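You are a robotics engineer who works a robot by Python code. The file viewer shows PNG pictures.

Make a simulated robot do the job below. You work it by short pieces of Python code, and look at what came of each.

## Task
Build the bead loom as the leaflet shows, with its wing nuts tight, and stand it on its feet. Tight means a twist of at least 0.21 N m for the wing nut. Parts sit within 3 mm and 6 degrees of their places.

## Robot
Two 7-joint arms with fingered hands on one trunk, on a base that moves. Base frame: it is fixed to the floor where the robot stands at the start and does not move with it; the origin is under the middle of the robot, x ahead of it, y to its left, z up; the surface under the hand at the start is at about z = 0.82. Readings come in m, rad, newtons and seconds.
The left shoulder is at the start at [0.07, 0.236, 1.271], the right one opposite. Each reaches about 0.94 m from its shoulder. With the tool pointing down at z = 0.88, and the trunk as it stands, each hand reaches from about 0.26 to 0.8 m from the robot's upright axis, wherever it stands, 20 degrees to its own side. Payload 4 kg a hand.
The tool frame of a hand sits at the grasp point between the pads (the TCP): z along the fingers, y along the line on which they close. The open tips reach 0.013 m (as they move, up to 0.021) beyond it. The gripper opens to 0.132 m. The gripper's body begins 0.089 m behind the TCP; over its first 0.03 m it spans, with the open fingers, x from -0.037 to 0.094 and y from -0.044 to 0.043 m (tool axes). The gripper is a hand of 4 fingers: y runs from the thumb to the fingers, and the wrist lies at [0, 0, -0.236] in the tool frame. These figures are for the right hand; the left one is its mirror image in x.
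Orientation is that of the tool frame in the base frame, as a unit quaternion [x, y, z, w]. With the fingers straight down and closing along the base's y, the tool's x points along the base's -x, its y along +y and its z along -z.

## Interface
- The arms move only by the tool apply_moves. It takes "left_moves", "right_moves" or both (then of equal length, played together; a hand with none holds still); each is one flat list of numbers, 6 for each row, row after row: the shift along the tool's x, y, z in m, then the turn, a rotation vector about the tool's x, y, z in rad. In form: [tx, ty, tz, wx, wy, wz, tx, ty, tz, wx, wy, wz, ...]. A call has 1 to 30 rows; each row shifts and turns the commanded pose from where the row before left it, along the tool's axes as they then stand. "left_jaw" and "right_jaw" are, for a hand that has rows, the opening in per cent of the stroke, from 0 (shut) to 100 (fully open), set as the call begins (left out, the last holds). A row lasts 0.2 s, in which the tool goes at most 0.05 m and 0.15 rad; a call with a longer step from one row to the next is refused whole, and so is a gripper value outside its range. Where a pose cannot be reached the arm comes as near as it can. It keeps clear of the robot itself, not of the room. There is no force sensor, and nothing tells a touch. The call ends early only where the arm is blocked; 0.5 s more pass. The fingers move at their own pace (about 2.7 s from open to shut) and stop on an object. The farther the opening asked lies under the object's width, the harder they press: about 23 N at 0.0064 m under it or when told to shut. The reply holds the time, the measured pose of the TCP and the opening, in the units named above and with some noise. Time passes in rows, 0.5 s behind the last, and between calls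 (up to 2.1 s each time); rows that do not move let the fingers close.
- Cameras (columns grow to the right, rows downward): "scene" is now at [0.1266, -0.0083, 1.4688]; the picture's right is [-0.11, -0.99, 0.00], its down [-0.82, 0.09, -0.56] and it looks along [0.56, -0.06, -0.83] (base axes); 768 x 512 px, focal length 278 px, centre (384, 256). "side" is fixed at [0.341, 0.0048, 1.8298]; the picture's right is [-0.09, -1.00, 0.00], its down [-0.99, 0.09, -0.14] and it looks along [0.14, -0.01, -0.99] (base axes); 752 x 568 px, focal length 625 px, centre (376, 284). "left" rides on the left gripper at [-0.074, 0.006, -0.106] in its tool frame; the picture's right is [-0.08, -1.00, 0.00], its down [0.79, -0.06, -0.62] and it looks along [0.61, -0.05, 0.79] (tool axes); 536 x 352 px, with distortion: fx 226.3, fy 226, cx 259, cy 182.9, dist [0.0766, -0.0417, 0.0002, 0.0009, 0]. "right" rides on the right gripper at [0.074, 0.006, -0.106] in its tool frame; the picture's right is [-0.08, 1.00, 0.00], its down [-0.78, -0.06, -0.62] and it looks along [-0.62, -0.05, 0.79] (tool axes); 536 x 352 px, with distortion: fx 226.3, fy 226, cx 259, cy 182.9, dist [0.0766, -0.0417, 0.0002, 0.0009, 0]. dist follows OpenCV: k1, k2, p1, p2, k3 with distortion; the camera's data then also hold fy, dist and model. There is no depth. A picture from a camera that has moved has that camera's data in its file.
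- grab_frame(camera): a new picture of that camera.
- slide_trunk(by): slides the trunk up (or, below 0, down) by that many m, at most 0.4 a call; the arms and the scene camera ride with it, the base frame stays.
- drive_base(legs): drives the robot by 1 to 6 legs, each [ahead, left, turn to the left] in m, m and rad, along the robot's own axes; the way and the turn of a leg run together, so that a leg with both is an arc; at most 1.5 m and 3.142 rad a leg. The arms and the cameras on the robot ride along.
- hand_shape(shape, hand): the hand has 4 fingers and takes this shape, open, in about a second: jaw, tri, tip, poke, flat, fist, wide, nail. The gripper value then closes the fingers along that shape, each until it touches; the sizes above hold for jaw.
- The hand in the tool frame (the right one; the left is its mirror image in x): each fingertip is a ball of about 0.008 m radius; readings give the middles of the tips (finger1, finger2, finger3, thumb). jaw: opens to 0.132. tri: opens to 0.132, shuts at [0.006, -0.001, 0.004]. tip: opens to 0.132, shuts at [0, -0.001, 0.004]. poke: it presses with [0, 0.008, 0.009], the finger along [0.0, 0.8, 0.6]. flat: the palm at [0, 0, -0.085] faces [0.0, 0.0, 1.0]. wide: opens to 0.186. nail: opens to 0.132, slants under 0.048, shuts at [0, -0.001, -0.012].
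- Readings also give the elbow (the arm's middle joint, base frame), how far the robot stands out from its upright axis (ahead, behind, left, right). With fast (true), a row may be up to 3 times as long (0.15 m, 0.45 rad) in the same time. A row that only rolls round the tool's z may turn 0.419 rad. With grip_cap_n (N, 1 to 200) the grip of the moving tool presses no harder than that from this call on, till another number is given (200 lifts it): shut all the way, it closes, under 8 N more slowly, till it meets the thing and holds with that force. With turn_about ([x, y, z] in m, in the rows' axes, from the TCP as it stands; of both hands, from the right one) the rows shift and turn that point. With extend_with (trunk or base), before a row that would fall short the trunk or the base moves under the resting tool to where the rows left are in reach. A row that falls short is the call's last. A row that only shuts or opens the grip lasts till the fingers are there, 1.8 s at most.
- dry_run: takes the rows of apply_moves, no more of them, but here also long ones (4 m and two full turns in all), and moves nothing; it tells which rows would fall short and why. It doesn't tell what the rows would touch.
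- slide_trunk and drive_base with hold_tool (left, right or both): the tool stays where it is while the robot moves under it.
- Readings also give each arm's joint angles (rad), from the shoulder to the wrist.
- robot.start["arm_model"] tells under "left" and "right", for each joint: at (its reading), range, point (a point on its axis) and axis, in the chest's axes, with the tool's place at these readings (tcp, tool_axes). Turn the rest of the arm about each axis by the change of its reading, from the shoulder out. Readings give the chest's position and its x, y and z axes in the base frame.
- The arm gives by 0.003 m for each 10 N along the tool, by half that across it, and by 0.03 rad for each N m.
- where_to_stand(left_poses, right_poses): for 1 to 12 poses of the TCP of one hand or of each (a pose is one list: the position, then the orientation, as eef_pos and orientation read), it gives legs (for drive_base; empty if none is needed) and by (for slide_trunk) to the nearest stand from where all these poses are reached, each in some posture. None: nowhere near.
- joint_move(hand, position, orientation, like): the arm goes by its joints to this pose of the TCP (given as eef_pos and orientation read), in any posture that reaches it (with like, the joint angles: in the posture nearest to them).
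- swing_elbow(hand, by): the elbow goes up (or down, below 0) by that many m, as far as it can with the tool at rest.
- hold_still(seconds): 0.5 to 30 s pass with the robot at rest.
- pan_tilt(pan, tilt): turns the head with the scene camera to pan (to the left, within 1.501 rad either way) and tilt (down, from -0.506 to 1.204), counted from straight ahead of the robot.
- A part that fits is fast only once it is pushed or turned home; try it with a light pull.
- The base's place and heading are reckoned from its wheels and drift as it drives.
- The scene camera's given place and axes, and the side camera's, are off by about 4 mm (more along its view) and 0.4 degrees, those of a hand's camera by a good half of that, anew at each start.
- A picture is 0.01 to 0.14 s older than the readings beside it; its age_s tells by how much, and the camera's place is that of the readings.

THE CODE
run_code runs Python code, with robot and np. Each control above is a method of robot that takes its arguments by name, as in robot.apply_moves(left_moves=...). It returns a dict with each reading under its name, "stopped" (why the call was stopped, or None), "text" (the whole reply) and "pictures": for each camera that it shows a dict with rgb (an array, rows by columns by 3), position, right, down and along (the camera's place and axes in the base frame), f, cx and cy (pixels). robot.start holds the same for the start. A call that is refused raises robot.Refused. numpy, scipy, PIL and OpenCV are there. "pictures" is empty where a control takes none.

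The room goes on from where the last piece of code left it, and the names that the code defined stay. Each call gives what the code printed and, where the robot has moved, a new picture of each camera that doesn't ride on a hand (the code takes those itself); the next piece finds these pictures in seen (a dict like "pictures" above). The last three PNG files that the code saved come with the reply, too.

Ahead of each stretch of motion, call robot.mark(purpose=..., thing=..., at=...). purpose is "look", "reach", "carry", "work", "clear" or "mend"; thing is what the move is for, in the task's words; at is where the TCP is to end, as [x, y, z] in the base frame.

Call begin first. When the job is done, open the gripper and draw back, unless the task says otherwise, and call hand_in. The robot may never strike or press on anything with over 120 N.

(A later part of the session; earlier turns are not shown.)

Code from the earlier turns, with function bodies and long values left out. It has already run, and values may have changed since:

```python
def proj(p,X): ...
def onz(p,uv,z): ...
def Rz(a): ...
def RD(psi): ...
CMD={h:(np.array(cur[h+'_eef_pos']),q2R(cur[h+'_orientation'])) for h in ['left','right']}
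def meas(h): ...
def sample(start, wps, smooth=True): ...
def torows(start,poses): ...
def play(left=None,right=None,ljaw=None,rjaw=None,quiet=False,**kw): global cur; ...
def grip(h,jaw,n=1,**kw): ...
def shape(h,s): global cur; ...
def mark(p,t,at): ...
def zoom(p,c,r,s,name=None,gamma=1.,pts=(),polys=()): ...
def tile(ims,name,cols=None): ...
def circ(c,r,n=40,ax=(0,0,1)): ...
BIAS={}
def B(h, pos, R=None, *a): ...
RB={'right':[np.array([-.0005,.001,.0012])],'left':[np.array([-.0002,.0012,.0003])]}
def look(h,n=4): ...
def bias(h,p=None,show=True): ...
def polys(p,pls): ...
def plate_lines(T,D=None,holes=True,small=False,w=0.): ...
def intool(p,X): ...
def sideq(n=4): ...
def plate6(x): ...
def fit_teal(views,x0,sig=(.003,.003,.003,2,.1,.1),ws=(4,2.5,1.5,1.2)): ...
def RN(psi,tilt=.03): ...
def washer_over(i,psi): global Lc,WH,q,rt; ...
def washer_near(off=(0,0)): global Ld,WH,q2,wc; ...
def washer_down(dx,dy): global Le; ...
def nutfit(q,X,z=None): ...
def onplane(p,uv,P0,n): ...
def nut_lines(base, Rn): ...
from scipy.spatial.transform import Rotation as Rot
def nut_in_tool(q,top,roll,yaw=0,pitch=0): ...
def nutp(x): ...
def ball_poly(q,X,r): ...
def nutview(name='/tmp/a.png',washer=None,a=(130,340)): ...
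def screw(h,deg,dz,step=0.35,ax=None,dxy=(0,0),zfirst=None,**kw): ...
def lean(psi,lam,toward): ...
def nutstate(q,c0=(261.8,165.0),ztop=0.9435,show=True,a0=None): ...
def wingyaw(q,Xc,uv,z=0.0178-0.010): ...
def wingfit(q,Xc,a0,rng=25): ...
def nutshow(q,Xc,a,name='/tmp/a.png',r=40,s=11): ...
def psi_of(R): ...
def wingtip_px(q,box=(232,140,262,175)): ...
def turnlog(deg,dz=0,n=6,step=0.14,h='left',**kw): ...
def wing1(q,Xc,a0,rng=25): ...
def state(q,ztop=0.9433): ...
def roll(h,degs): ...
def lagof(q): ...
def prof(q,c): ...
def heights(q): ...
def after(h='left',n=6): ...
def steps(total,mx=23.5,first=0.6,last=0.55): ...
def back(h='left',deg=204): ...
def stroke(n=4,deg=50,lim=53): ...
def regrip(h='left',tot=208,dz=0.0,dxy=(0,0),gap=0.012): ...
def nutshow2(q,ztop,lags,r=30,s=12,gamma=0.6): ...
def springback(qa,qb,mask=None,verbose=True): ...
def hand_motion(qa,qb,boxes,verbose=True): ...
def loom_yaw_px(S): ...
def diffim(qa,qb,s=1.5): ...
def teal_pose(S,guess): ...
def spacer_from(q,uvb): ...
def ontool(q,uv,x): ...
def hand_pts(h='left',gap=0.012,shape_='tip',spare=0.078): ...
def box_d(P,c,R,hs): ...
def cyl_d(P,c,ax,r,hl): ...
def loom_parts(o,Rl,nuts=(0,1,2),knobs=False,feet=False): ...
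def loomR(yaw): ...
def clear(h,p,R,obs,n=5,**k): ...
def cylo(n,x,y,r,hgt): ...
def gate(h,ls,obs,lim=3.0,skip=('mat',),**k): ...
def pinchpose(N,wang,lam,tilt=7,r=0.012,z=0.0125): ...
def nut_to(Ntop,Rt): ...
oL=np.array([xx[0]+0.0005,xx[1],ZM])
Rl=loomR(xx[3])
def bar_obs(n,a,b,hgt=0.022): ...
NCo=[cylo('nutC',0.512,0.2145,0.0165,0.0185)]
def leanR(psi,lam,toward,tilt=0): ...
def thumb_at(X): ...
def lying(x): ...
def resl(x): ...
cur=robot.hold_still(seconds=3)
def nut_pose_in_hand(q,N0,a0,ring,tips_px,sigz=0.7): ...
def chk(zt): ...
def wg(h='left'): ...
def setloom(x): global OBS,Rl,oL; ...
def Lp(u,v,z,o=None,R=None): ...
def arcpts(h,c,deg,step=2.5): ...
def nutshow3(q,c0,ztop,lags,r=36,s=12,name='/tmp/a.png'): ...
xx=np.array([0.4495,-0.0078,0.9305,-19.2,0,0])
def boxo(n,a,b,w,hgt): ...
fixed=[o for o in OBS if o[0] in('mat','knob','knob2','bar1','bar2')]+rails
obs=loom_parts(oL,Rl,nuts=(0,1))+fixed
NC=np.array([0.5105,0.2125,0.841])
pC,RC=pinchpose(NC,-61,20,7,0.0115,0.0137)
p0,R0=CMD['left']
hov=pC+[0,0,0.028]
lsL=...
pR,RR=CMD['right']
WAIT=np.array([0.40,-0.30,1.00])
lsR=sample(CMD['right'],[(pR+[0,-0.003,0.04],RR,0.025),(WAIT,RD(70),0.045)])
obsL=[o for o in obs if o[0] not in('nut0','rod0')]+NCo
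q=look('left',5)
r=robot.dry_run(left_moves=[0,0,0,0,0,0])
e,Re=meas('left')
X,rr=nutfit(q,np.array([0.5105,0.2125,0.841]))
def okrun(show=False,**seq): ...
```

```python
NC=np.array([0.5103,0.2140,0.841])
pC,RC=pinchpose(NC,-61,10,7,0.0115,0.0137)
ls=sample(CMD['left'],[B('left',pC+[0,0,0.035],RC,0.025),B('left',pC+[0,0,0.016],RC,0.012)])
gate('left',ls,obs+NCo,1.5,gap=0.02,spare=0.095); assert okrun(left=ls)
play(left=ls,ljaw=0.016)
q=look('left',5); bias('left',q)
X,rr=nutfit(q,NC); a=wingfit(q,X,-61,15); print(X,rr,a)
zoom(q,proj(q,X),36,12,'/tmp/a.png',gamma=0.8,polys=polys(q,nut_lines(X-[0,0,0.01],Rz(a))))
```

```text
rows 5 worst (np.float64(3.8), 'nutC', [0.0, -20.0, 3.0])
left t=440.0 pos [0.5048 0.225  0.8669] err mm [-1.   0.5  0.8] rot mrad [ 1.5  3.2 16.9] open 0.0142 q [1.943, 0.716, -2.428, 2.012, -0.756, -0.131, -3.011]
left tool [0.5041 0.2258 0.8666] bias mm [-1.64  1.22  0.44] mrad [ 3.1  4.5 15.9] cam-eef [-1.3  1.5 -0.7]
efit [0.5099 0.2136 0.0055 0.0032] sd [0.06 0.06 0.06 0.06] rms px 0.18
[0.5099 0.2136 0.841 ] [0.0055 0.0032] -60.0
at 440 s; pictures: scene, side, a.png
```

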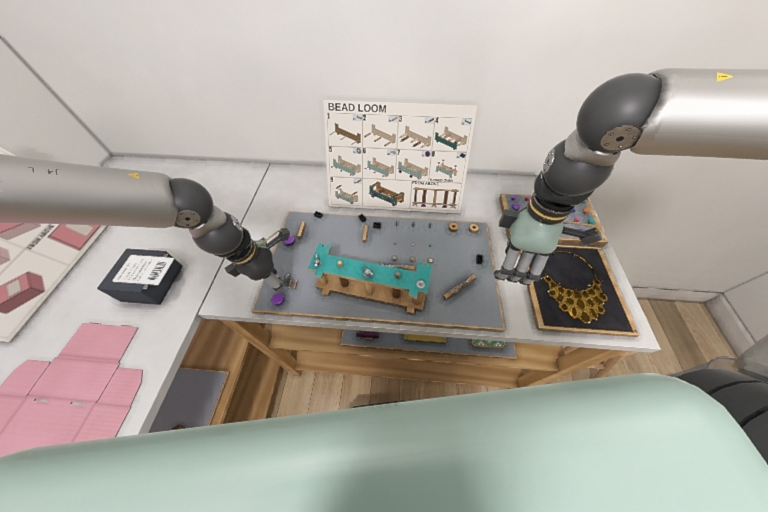

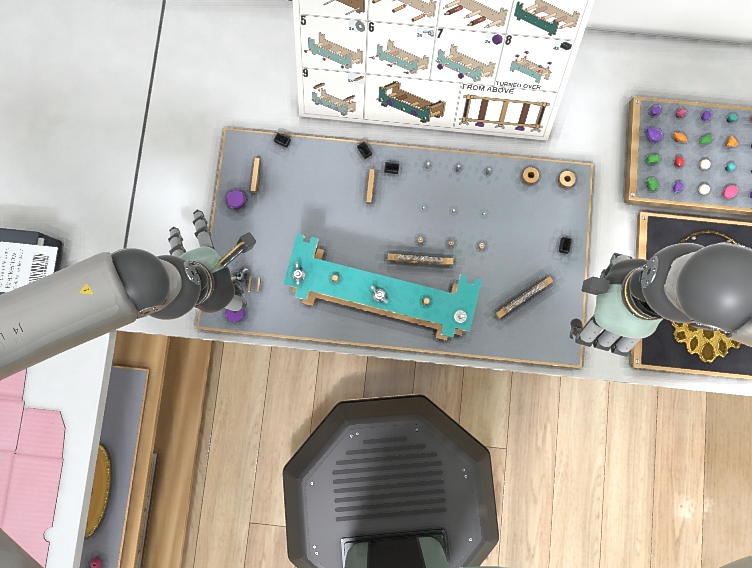

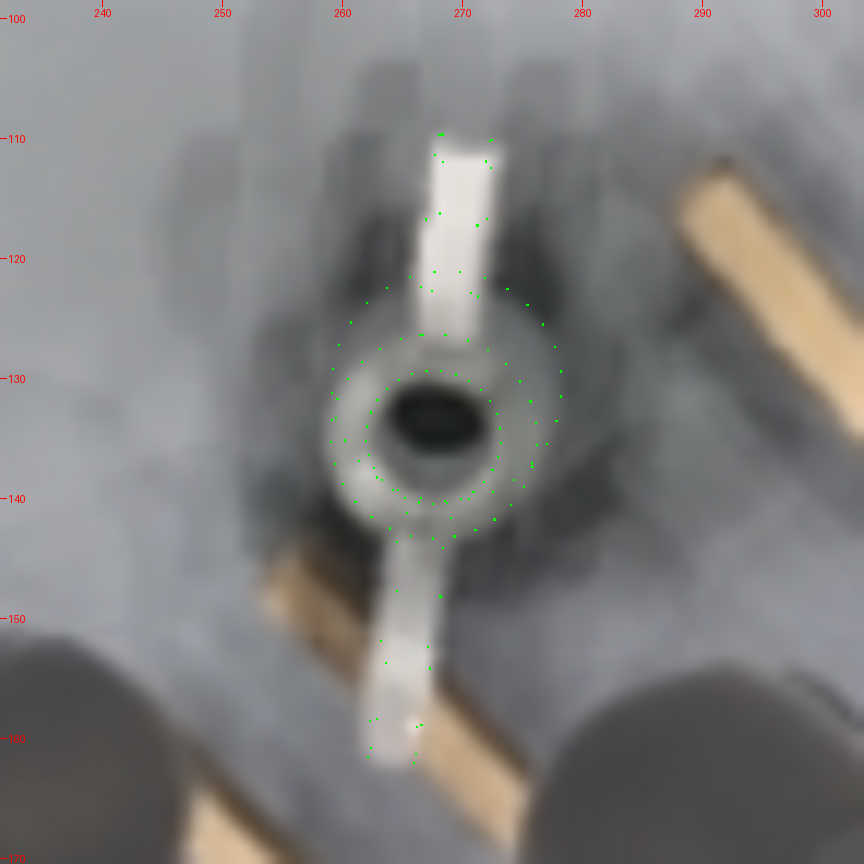

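```python
pC,_=pinchpose(X,-60,10,7,0.0115,0.0137)
tg=pC-np.array([-0.0014,0.0010,0.0003]); print(tg-CMD['left'][0])
R0=CMD['left'][1]
ls=[(tg+[0,0,0.009],R0),(tg+[0,0,0.003],R0),(tg,R0)]
assert okrun(left=ls)
play(left=ls,quiet=True)
q=look('left',4); print(q['tool'][0]-pC)
X2,rr=nutfit(q,X); print(X2,(intool(q,X2)*1e3).round(1))
zoom(q,(264,152),36,12,'/tmp/a.png',gamma=0.8,polys=polys(q,nut_lines(X2-[0,0,0.01],Rz(-60))))
```

```text
[ 0.0005 -0.0007 -0.0174]
[ 0.0013 -0.0004 -0.0003]
efit [0.5112 0.2128 0.0055 0.0032] sd [0.06 0.06 0.06 0.06] rms px 0.23
[0.5112 0.2128 0.841 ] [-11.2  -2.6   9.5]
at 441 s; pictures: scene, side, a.png
```

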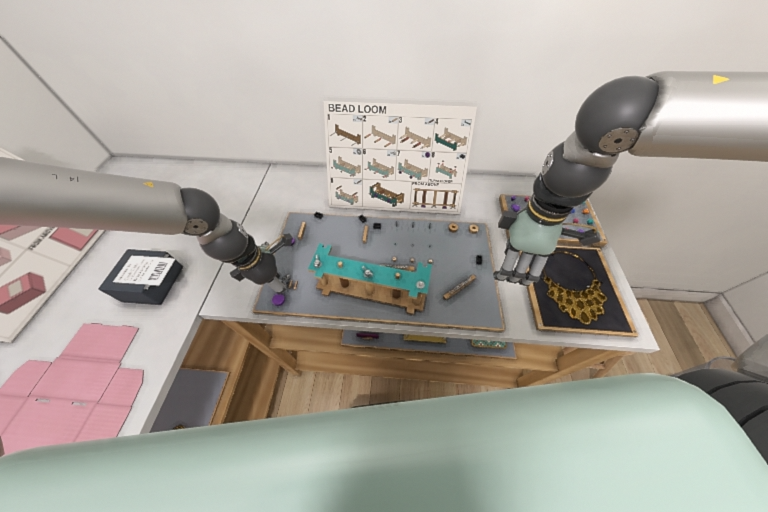

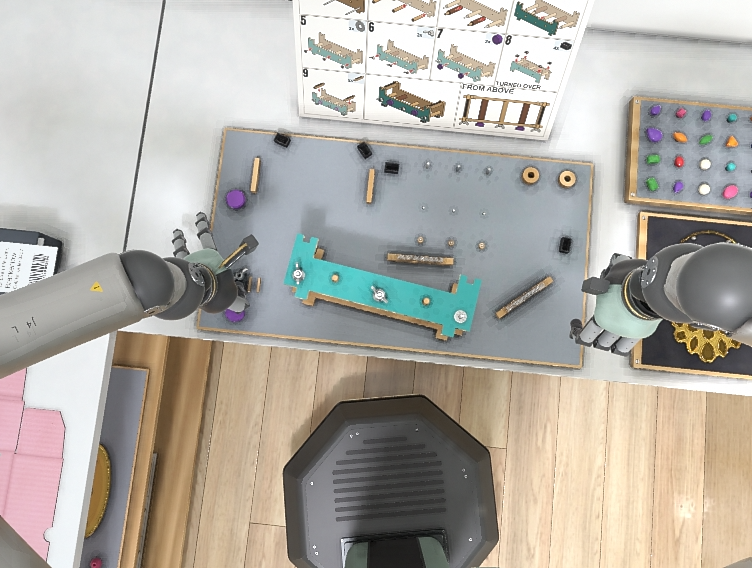

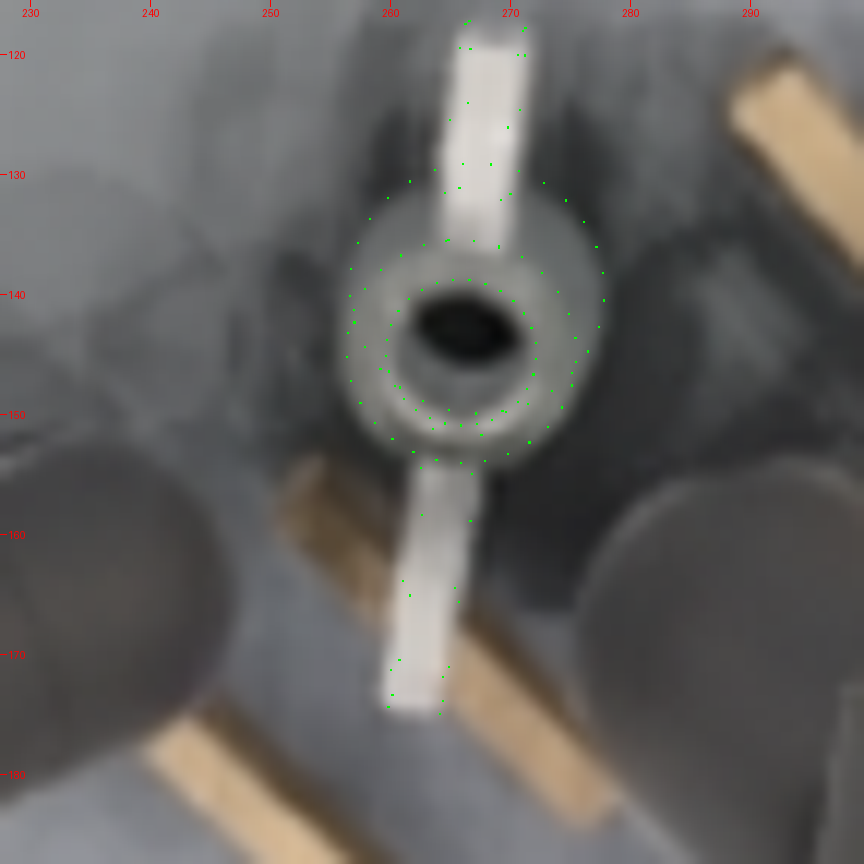

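```python
grip('left',0.0,grip_cap_n=5,quiet=True)
qa=look('left',4)
p0,R0=CMD['left']
mark('carry','last wing nut onto the right rod',[0.40,-0.123,0.97])
play(left=[(p0+[0,0,0.003],R0),(p0+[0,0,0.007],R0)],quiet=True)
q=look('left',4); print(qa['tips'][[1,3]],q['tips'][[1,3]],cur['left_opening'])
Xa,rr=nutfit(qa,X2); NIN=intool(qa,Xa); print(NIN)
tile([zoom(p,(264,152),36,10,gamma=0.8,polys=polys(p,nut_lines(p['tool'][0]+p['tool'][1]@NIN-[0,0,0.01],Rz(-60)))) for p in (qa,q)],'/tmp/a.png')
```

```text
[[-0.0001  0.007   0.005 ]
 [ 0.0002 -0.0104  0.0042]] [[ 0.0002  0.0072  0.0065]
 [-0.0001 -0.0083  0.0043]] 0.0
efit [0.5115 0.2118 0.0056 0.0037] sd [0.08 0.08 0.07 0.1 ] rms px 0.34
[-0.0124 -0.0035  0.0101]
at 443 s; pictures: scene, side, a.png
```

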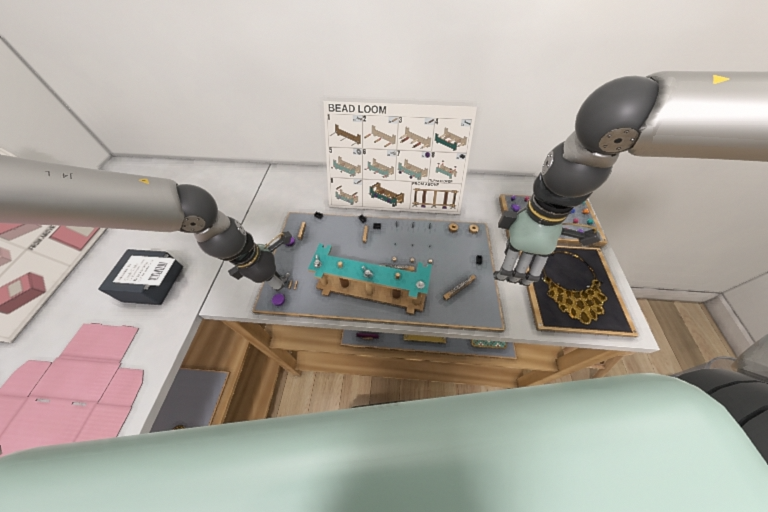

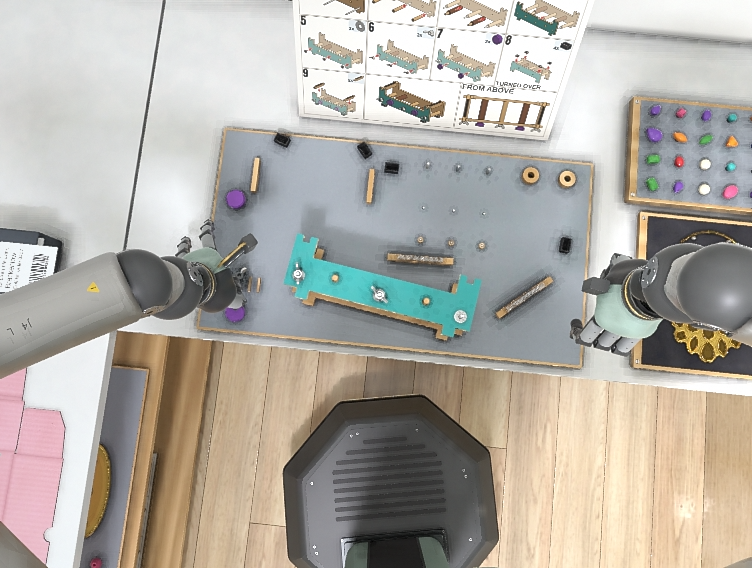

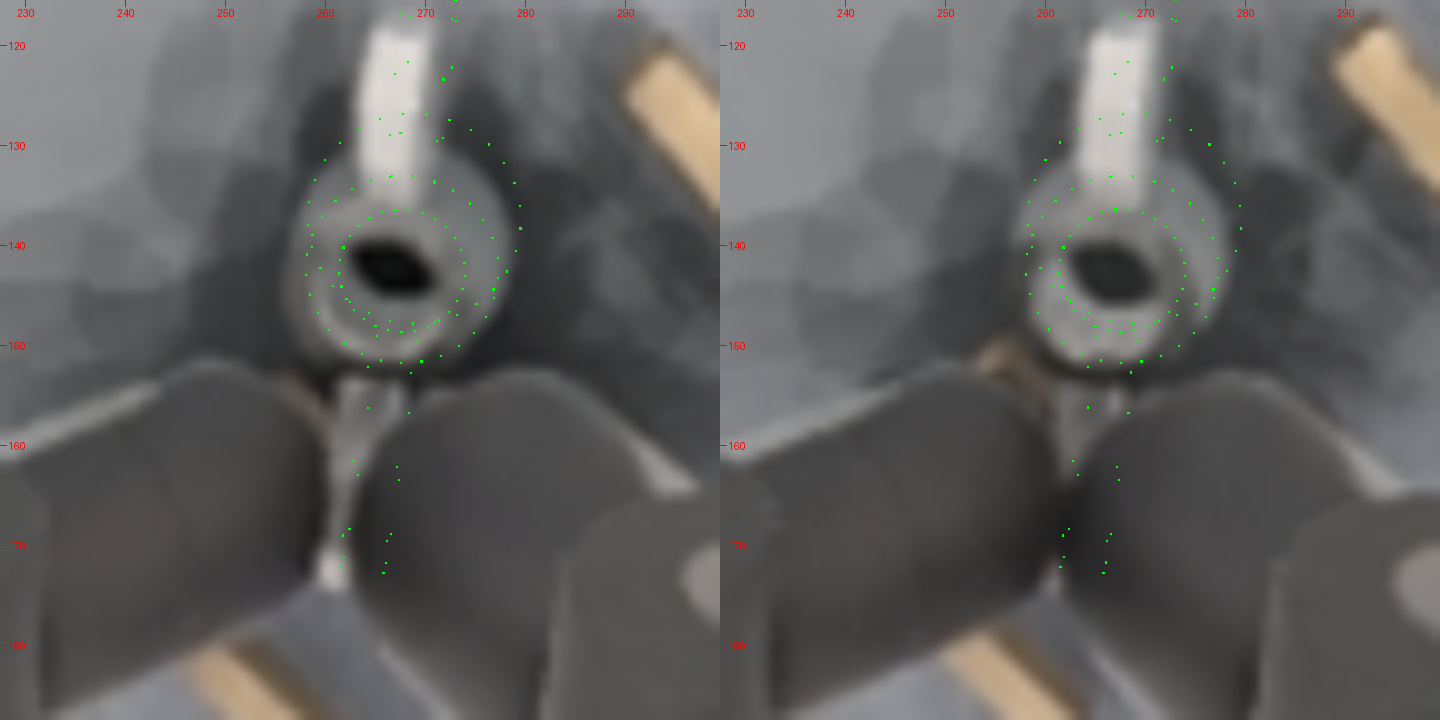

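```python
s=sideq(); xx=fit_teal([s],xx,sig=(.003,.003,.0005,2,.02,.02)); setloom(xx); RRod=oL+0.122*Rl[:,0]; print(RRod)
obs=loom_parts(oL,Rl,nuts=(0,1))+fixed
NIN=np.array([-0.0114,-0.0024,0.0097])
p0,R0=CMD['left']
Rh=Rz(50)@pinchpose(NC,-61,10,5,0.0115,0.0137)[1]
ph=np.r_[RRod[:2],0.965]-Rh@NIN-np.array([-0.0008,0.001,0.0])
Rm=Rz(18)@R0
ls=sample(CMD['left'],[(p0+[0,0,0.02],R0,0.010),(np.array([0.503,0.205,0.94]),R0,0.015),(np.array([0.49,0.15,0.992]),Rm,0.015),(ph+[0.008,0.03,0.018],Rh,0.016),(ph,Rh,0.011)])
gate('left',ls,obs,3,gap=0.0,spare=0.091)
# the nut itself
print(min((min(f(np.array([p+R@NIN-[0,0,0.005]]))[0] for n,f in obs if n!='mat')-0.0165,i) for i,(p,R) in enumerate(ls[3:-3])))
assert okrun(left=ls[:30]); 
assert okrun(left=ls[1::2]+[(ph+[0,0,-0.021],Rh),(ph+[0,0,-0.021],Rz(-52)@Rh)])
play(left=ls)
q=look('left',5); bias('left',q); pt,Rt=q['tool']; Ntop=pt+Rt@NIN; print(Ntop)
zoom(q,(265,146),30,14,'/tmp/a.png',gamma=0.8,polys=polys(q,nut_lines(Ntop-[0,0,0.01],Rz(-10))+[circ([RRod[0],RRod[1],0.9327],0.009,40)]))
```

```text
efit [  0.4488  -0.0068   0.9315 -19.1958   0.0488   0.0029] sd [ 0.09  0.16  0.55 60.2  13.41  7.92] rms px 0.37
[ 0.4087 -0.122   0.831 ]
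rows 34 worst (np.float64(12.4), 'rail2', [0.0, 6.0, 5.0])
(np.float64(0.011903848451585895), 20)
left t=451.1 pos [ 0.4019 -0.1196  0.9712] err mm [ 4.9 -0.5 -1.5] rot mrad [ 8.1 10.6 12.4] open 0.0 q [1.993, -0.255, -1.901, 1.765, -1.201, 0.182, -1.318]
left tool [ 0.4023 -0.1194  0.9709] bias mm [ 5.26 -0.33 -1.87] mrad [10.2  9.2 12.4] cam-eef [ 0.8  0.4 -0.6]
[ 0.4147 -0.1231  0.963 ]
at 451 s; pictures: scene, side, a.png
```

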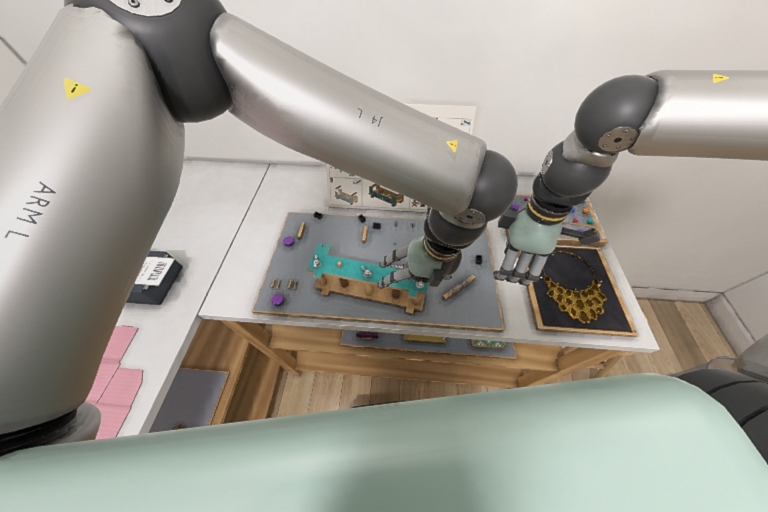

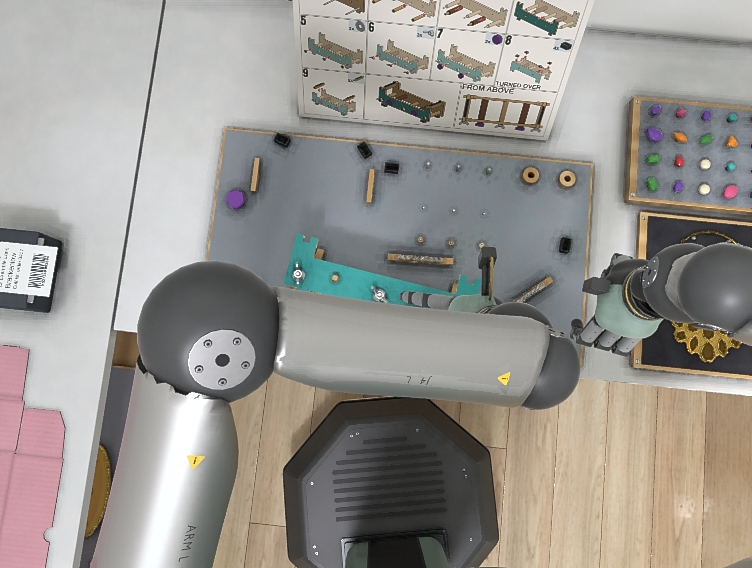

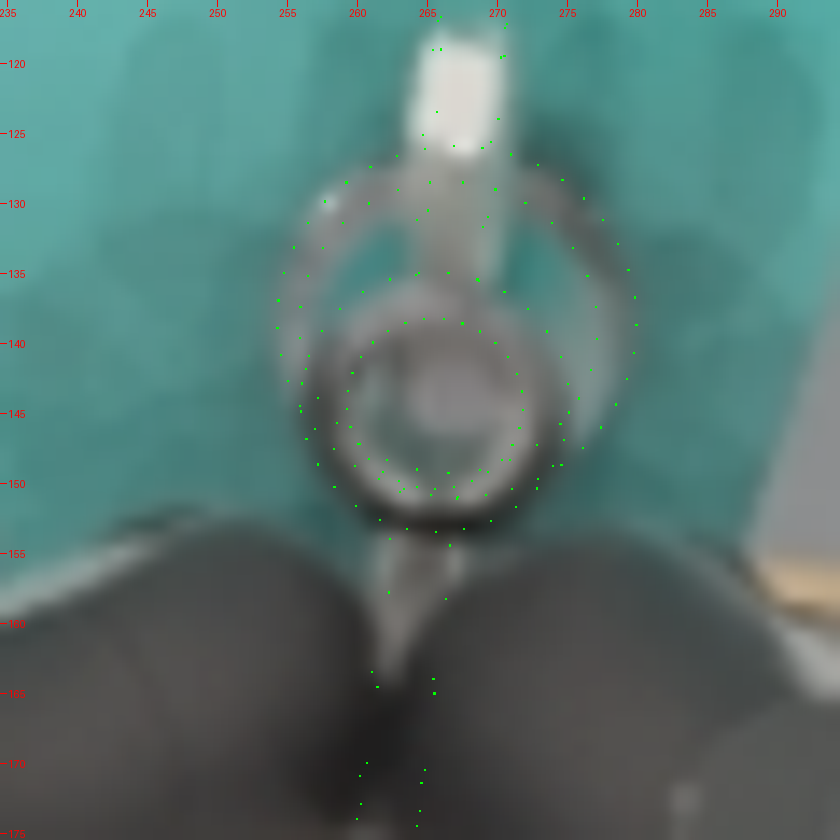

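```python
def resync(h):
    T=np.array(cur[h+'_fingertips']); D=[];Y=[]
    for d in ((0,0,0),(0.08,0,-0.05),(-0.08,0,-0.05),(0,0.09,-0.05),(0,-0.09,-0.05),(0.05,0.05,-0.16),(-0.05,-0.05,-0.16),(0.031,-0.043,-0.1)):
        r=robot.dry_run(**{h+'_moves':list(d)+[0,0,0]})
        k=[k for k in r if 'fingertips at the last' in k]
        if 'every row is in reach' in r['text'] and k: D.append(T+np.array(d)); Y.append(np.array(r[k[0]]))
    D=np.concatenate(D);Y=np.concatenate(Y); R=Rot.align_vectors(Y-Y.mean(0),D-D.mean(0))[0].as_matrix(); p=Y.mean(0)-R@D.mean(0)
    print(h,'resync shift mm',((p-CMD[h][0])*1e3).round(1),'mrad',(Rot.from_matrix(R@CMD[h][1].T).as_rotvec()*1e3).round(1),'n',len(D),'rms',np.std(Y-(p+D@R.T)).round(5))
    return p,R
pl,Rl_=resync('left'); pr_,Rr_=resync('right')
W=onz(q,(267.2,139.0),0.9327); X1=onz(q,(265.5,144.3),Ntop[2]); print(W,X1,(W-X1)*1e3)
```

```text
left resync shift mm [ 5.3 -2.1 -1.3] mrad [ 6.5  4.1 14.6] n 24 rms 0.00052
right resync shift mm [-0.2  1.9  1.7] mrad [-6.  -0.7 -5.3] n 24 rms 0.00039
[ 0.4085 -0.1221  0.9327] [ 0.4148 -0.1231  0.963 ] [ -6.2385   0.9926 -30.2796]
at 451 s; pictures: scene, side
```

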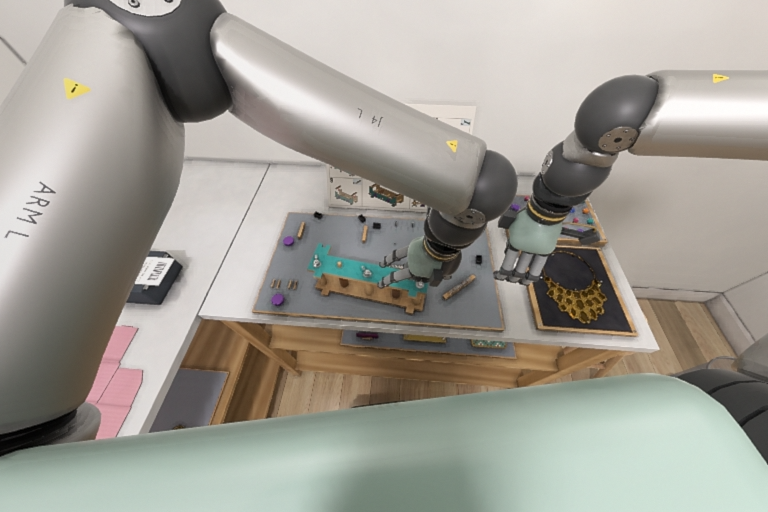

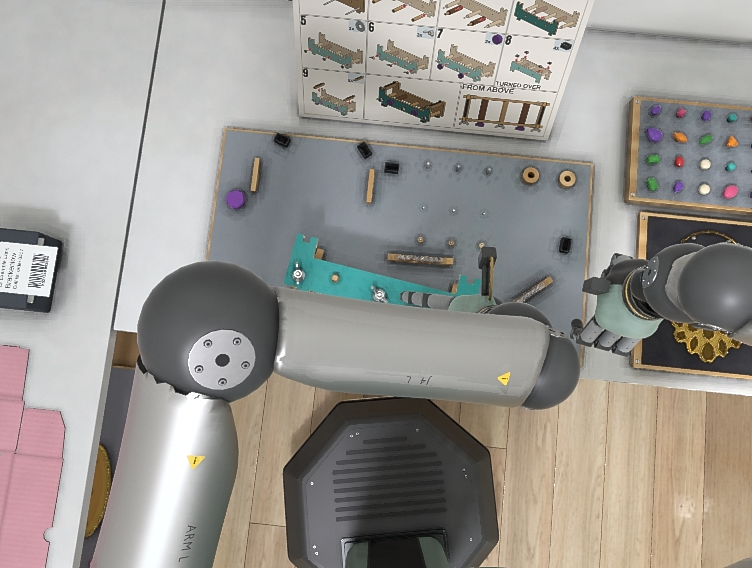

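```python
CMD['left']=(pl,Rl_); CMD['right']=(pr_,Rr_); RB['left'].clear(); RB['right'].clear()
p0,R0=CMD['left']; d=np.array([-0.0062,0.001,0])
ls=[(p0+d*0.45+[0,0,-0.0015],R0),(p0+d*0.85+[0,0,-0.004],R0),(p0+d+[0,0,-0.0062],R0),(p0+d+[0,0,-0.0075],R0)]
play(left=ls,quiet=True)
q=after('left',5); pt,Rt=q['tool']; Ntop=pt+Rt@NIN; print(Ntop)
X1=onz(q,(265.5,144.3),Ntop[2])
zoom(q,(265,143),24,18,'/tmp/a.png',gamma=0.8,polys=polys(q,[circ([X1[0],X1[1],0.9327],0.009,40),circ(X1,0.0055,30),circ(X1,0.0036,20)]))
```

```text
psi cmd -9.3 rot err [ 2.   4.6 -3.1] pos err [-0.3  1.6  0.1] tips [ 0.2  7.2  6.5 -0.1 -8.3  4.3]
[ 0.4082 -0.1223  0.9562]
at 452 s; pictures: scene, side, a.png
```

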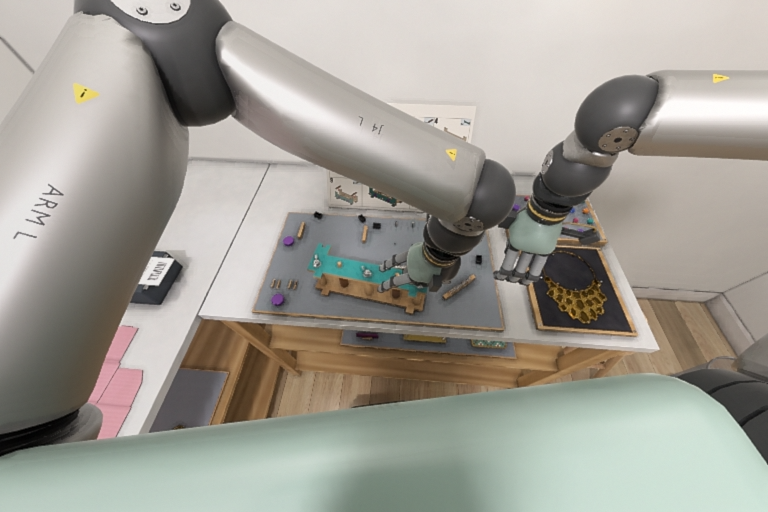

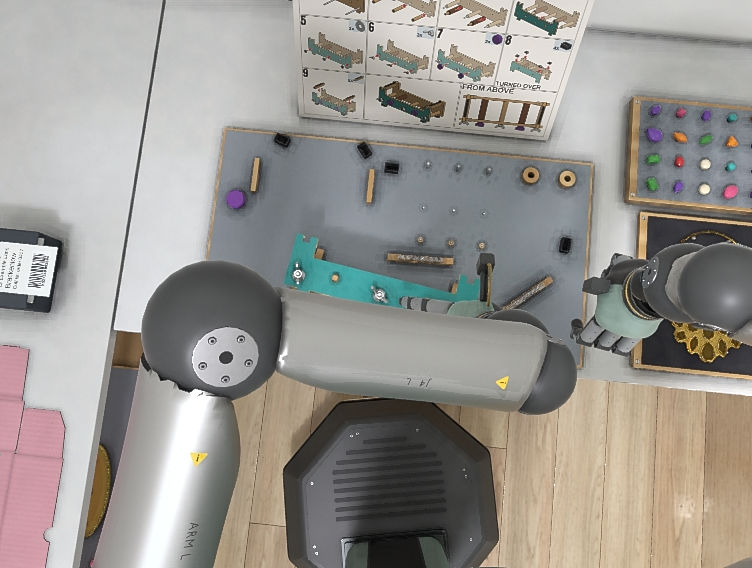

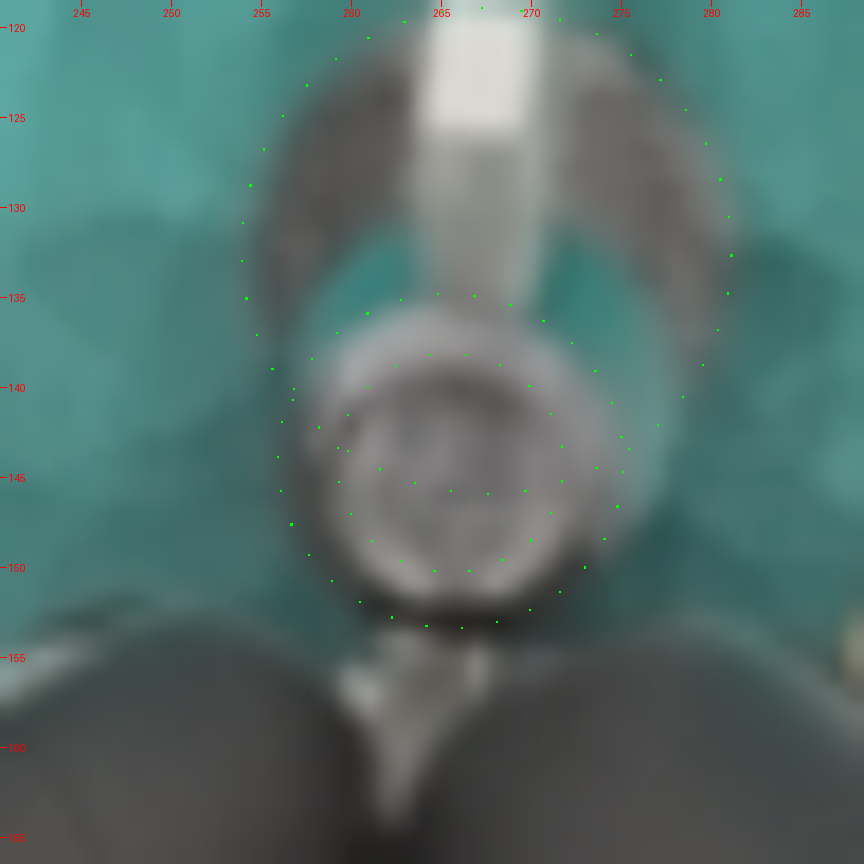

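```python
p0,R0=CMD['left']
play(left=[(p0+[0,-0.0001,-z],R0) for z in (0.0015,0.003,0.0046,0.0062)],quiet=True)
q=after('left',5); pt,Rt=q['tool']; Ntop=pt+Rt@NIN; print(Ntop)
X1=onz(q,(265.6,144.6),Ntop[2])
zoom(q,(265,143),24,18,'/tmp/a.png',gamma=0.8,polys=polys(q,[circ([X1[0],X1[1],0.9327],0.009,40),circ(X1,0.0055,30),circ(X1,0.0036,20)]))
```

```text
psi cmd -9.3 rot err [ 0.9  5.5 -3.8] pos err [0.2 1.1 0.6] tips [ 0.2  7.2  6.5 -0.1 -8.3  4.3]
[ 0.4087 -0.1229  0.9505]
at 453 s; pictures: scene, side, a.png
```

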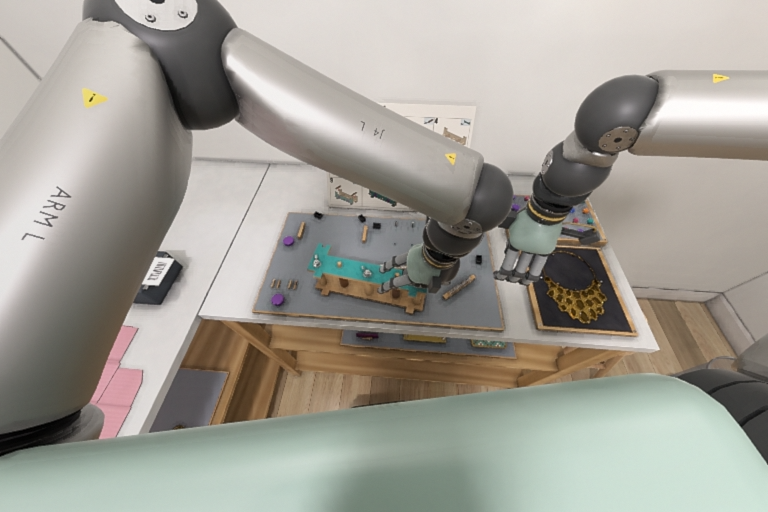

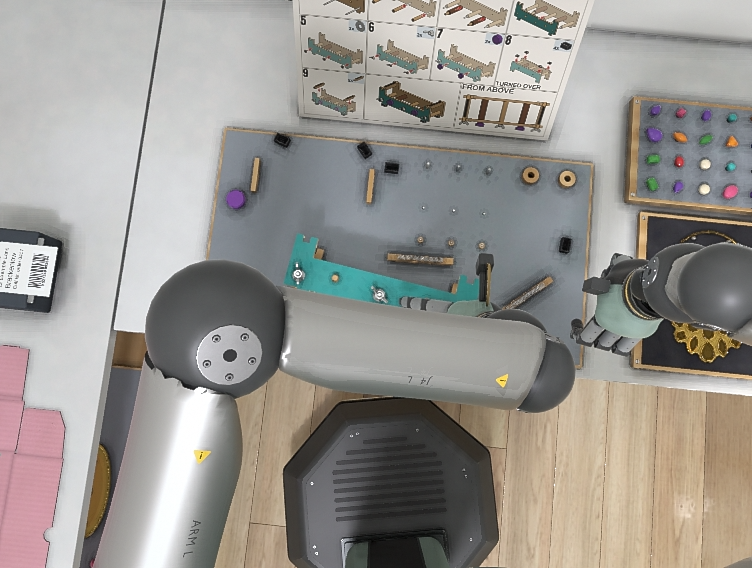

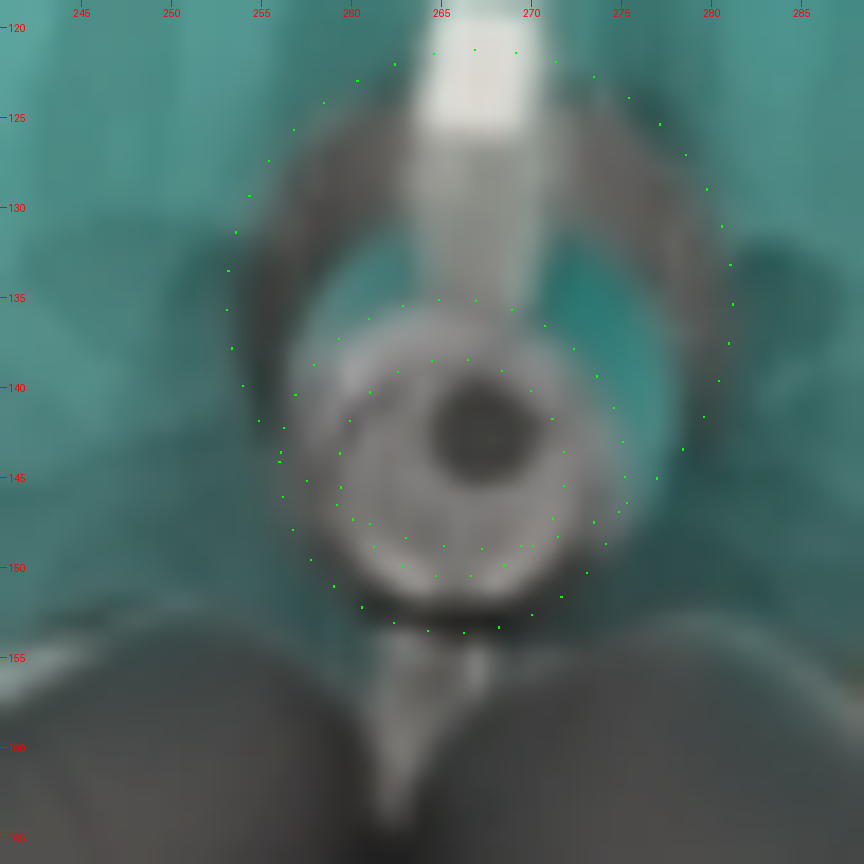

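```python
p0,R0=CMD['left']; d=np.array([-0.0008,-0.0002,0])
play(left=[(p0+d+[0,0,-z],R0) for z in (0.0014,0.0032,0.005,0.0068)],quiet=True)
q=after('left',5); pt,Rt=q['tool']; Ntop=pt+Rt@NIN; print(Ntop)
X1=onz(q,(265.6,144.6),Ntop[2])
zoom(q,(265,143),26,16,'/tmp/a.png',gamma=0.8,polys=polys(q,[circ([X1[0],X1[1],0.9327],0.009,40),circ(X1,0.0055,30),circ(X1,0.0036,20)]))
```

```text
psi cmd -9.3 rot err [ 1.7  5.8 -1.8] pos err [-0.   0.6  0.7] tips [ 0.2  7.2  6.5 -0.1 -8.3  4.3]
[ 0.4077 -0.1237  0.9438]
at 454 s; pictures: scene, side, a.png
```

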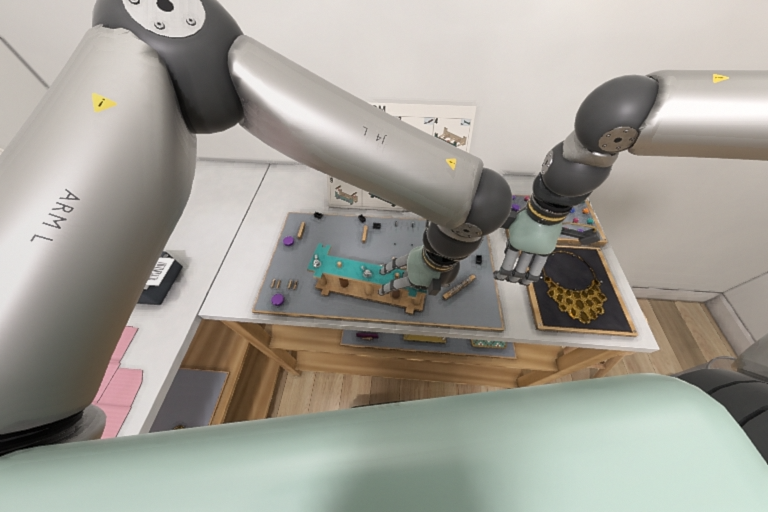

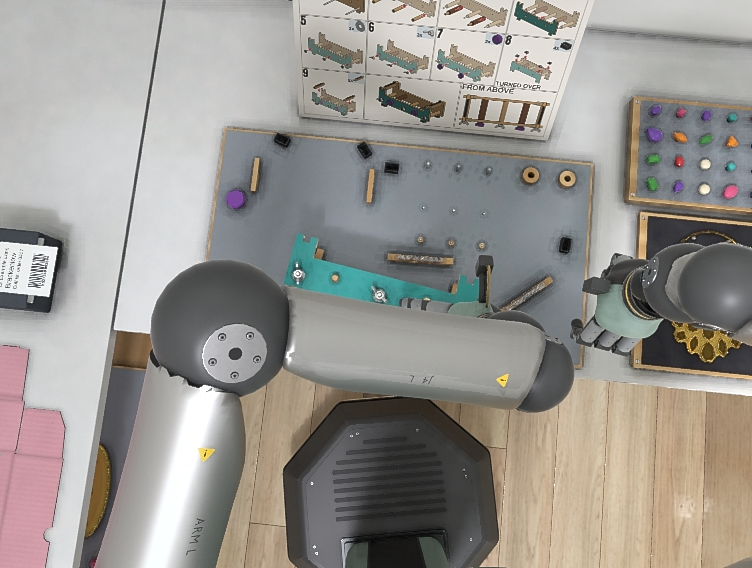

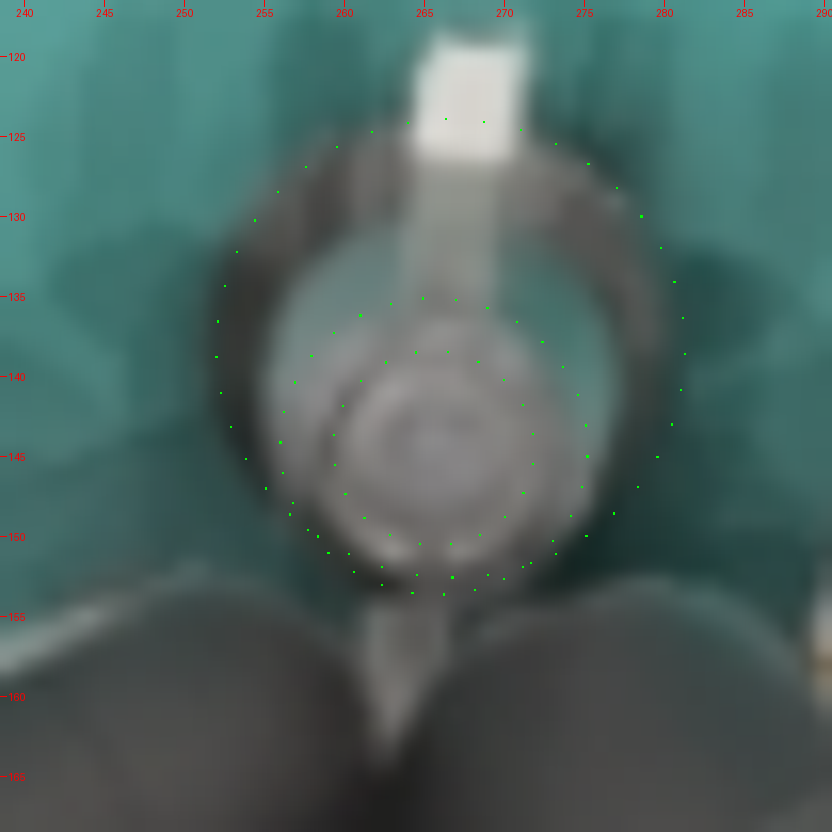

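```python
mark('work','wing nut on the right rod: start the thread',CMD['left'][0])
ls=screw('left',-52,-0.0009,step=0.12,ax=NIN+np.array([0.0002,0.0008,0]))
gate('left',ls,[o for o in obs if o[0]!='rod2'],2.0,gap=0.0,spare=0.091); assert okrun(left=ls)
play(left=ls,quiet=True)
q=after('left',5); pt,Rt=q['tool']; Ntop=pt+Rt@NIN; print(Ntop)
X1=onz(q,(265.6,144.6),Ntop[2])
zoom(q,(265,143),30,14,'/tmp/a.png',gamma=0.8,polys=polys(q,[circ([X1[0],X1[1],0.9327],0.009,40),circ(X1,0.0055,30),circ(X1,0.0036,20)]))
```

```text
rows 8 worst (np.float64(4.8), 'nut1', [23.0, 91.0, -4.0])
  psi cmd -61.3 rot err [3.9 5.8 3.5] pos err [-0.9  0.5  0.2] tips [ -0.2   5.4   4.6   0.1 -10.3   3.8]
[ 0.4062 -0.1234  0.9424]
at 456 s; pictures: scene, side, a.png
```

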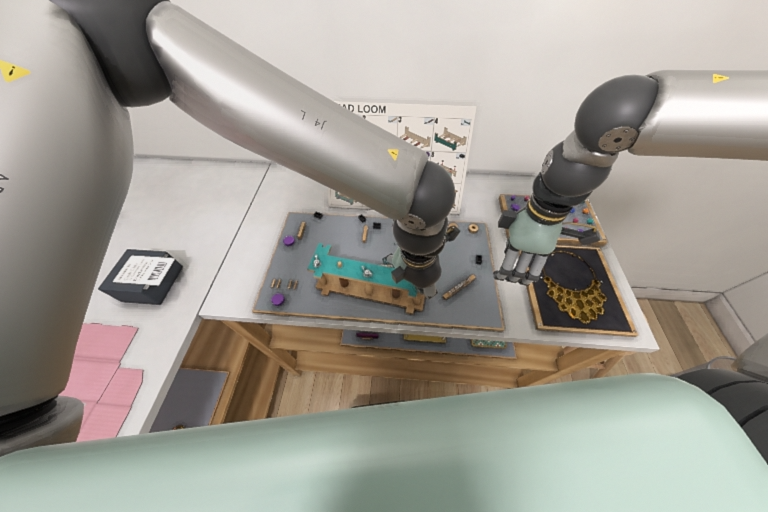

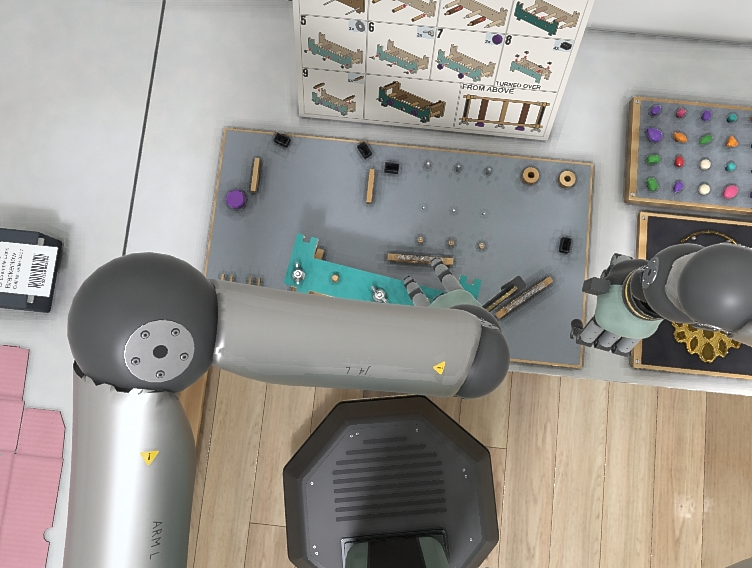

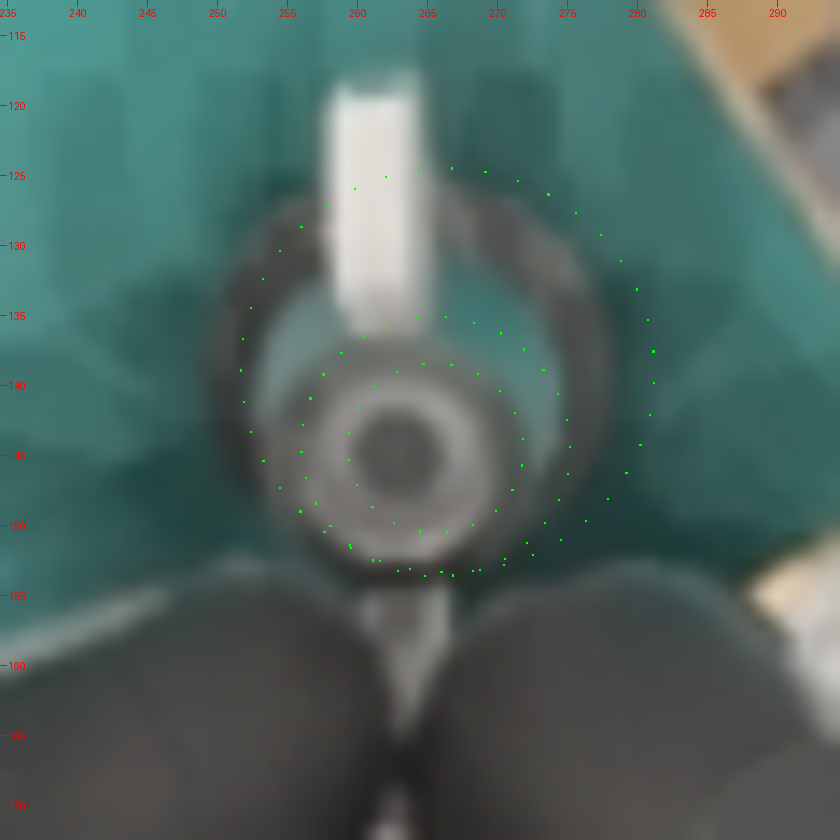

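```python
Xl=onz(q,(263.0,145.2),0.9438); NR=Xl+0.0013*Rt[:,1]; print(Xl,NR)
shape('right','tip')
obs=loom_parts(oL,Rl,nuts=(0,1,2))+fixed
yaw=xx[3]; p0,R0=CMD['left']
pS=Lp(-123.4,71.5,0.9305); RS=RD(yaw)
lsL=[(p0,R0),(p0+[0,0,0.003],R0)]+sample((p0+[0,0,0.003],R0),[(p0+[0,0.004,0.035],R0,0.02),(pS+[0,-0.03,0.058],RS,0.045),(pS+[0,0,0.022],RS,0.03),(pS,RS,0.012)])
pN=np.array([NR[0],NR[1],0.9515])
lsR=[CMD['right']]*5+sample(CMD['right'],[(pN+[0,-0.02,0.04],RD(88),0.04),(pN+[0,0,0.012],RD(92),0.02)])
gate('left',lsL[3:],obs,2.0,gap=0.016,spare=0.091); gate('right',lsR,obs,3,gap=0.044,spare=0.1)
print(len(lsL),len(lsR),[round(np.linalg.norm(lsL[min(i,len(lsL)-1)][0]-lsR[min(i,len(lsR)-1)][0]),3) for i in range(max(len(lsL),len(lsR)))])
n=max(len(lsL),len(lsR)); assert okrun(left=lsL+[lsL[-1]]*(n-len(lsL)),right=lsR+[lsR[-1]]*(n-len(lsR)))
mark('reach','wing nut on the right rod; the other hand steadies the loom',pN)
play(left=lsL,right=lsR,ljaw=0.014,rjaw=0.044,grip_cap_n=200)
q=look('right',5); ql=look('left',4); print(cur.get("right joints allow a turn about the tool's z of"))
tile([zoom(q,proj(q,np.r_[NR[:2],0.944]),40,10,gamma=0.8,polys=polys(q,nut_lines(np.r_[NR[:2],0.934],Rz(126)))),zoom(ql,(260,180),80,5,gamma=0.8,polys=polys(ql,plate_lines(plate6(xx),small=True)))],'/tmp/a.png')
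```

```text
[ 0.4073 -0.1227  0.9438] [ 0.4085 -0.122   0.9439]
[[0.0238, 0.0985, -0.0089], [-0.0003, 0.073, 0.0055], [-0.0227, 0.0985, -0.0095], [-0.0009, -0.0724, 0.0048]] 0.1313 None
rows 12 worst (np.float64(2.8), 'nut2', [0.0, -18.0, 3.0])
rows 12 worst (np.float64(8.4), 'nut2', [-0.0, 30.0, 5.0])
15 12 [np.float64(0.193), np.float64(0.192), np.float64(0.191), np.float64(0.196), np.float64(0.22), np.float64(0.213), np.float64(0.209), np.float64(0.208), np.float64(0.215), np.float64(0.235), np.float64(0.245), np.float64(0.253), np.float64(0.257), np.float64(0.258), np.float64(0.258)]
left t=462.6 pos [0.5558 0.0873 0.9296] err mm [-1.1  1.1 -0.9] rot mrad [-1.   6.3 -6.8] open 0.0135 q [1.936, 0.239, -2.224, 1.602, -0.998, 0.339, -2.136]
right t=462.6 pos [ 0.4089 -0.1219  0.9619] err mm [ 0.4  0.1 -1.6] rot mrad [-0.   2.8 -1. ] open 0.0444 q [1.997, 0.511, -2.047, 2.213, -1.148, 0.145, 0.038]
[2.967, -3.142]
at 463 s; pictures: scene, side, a.png
```

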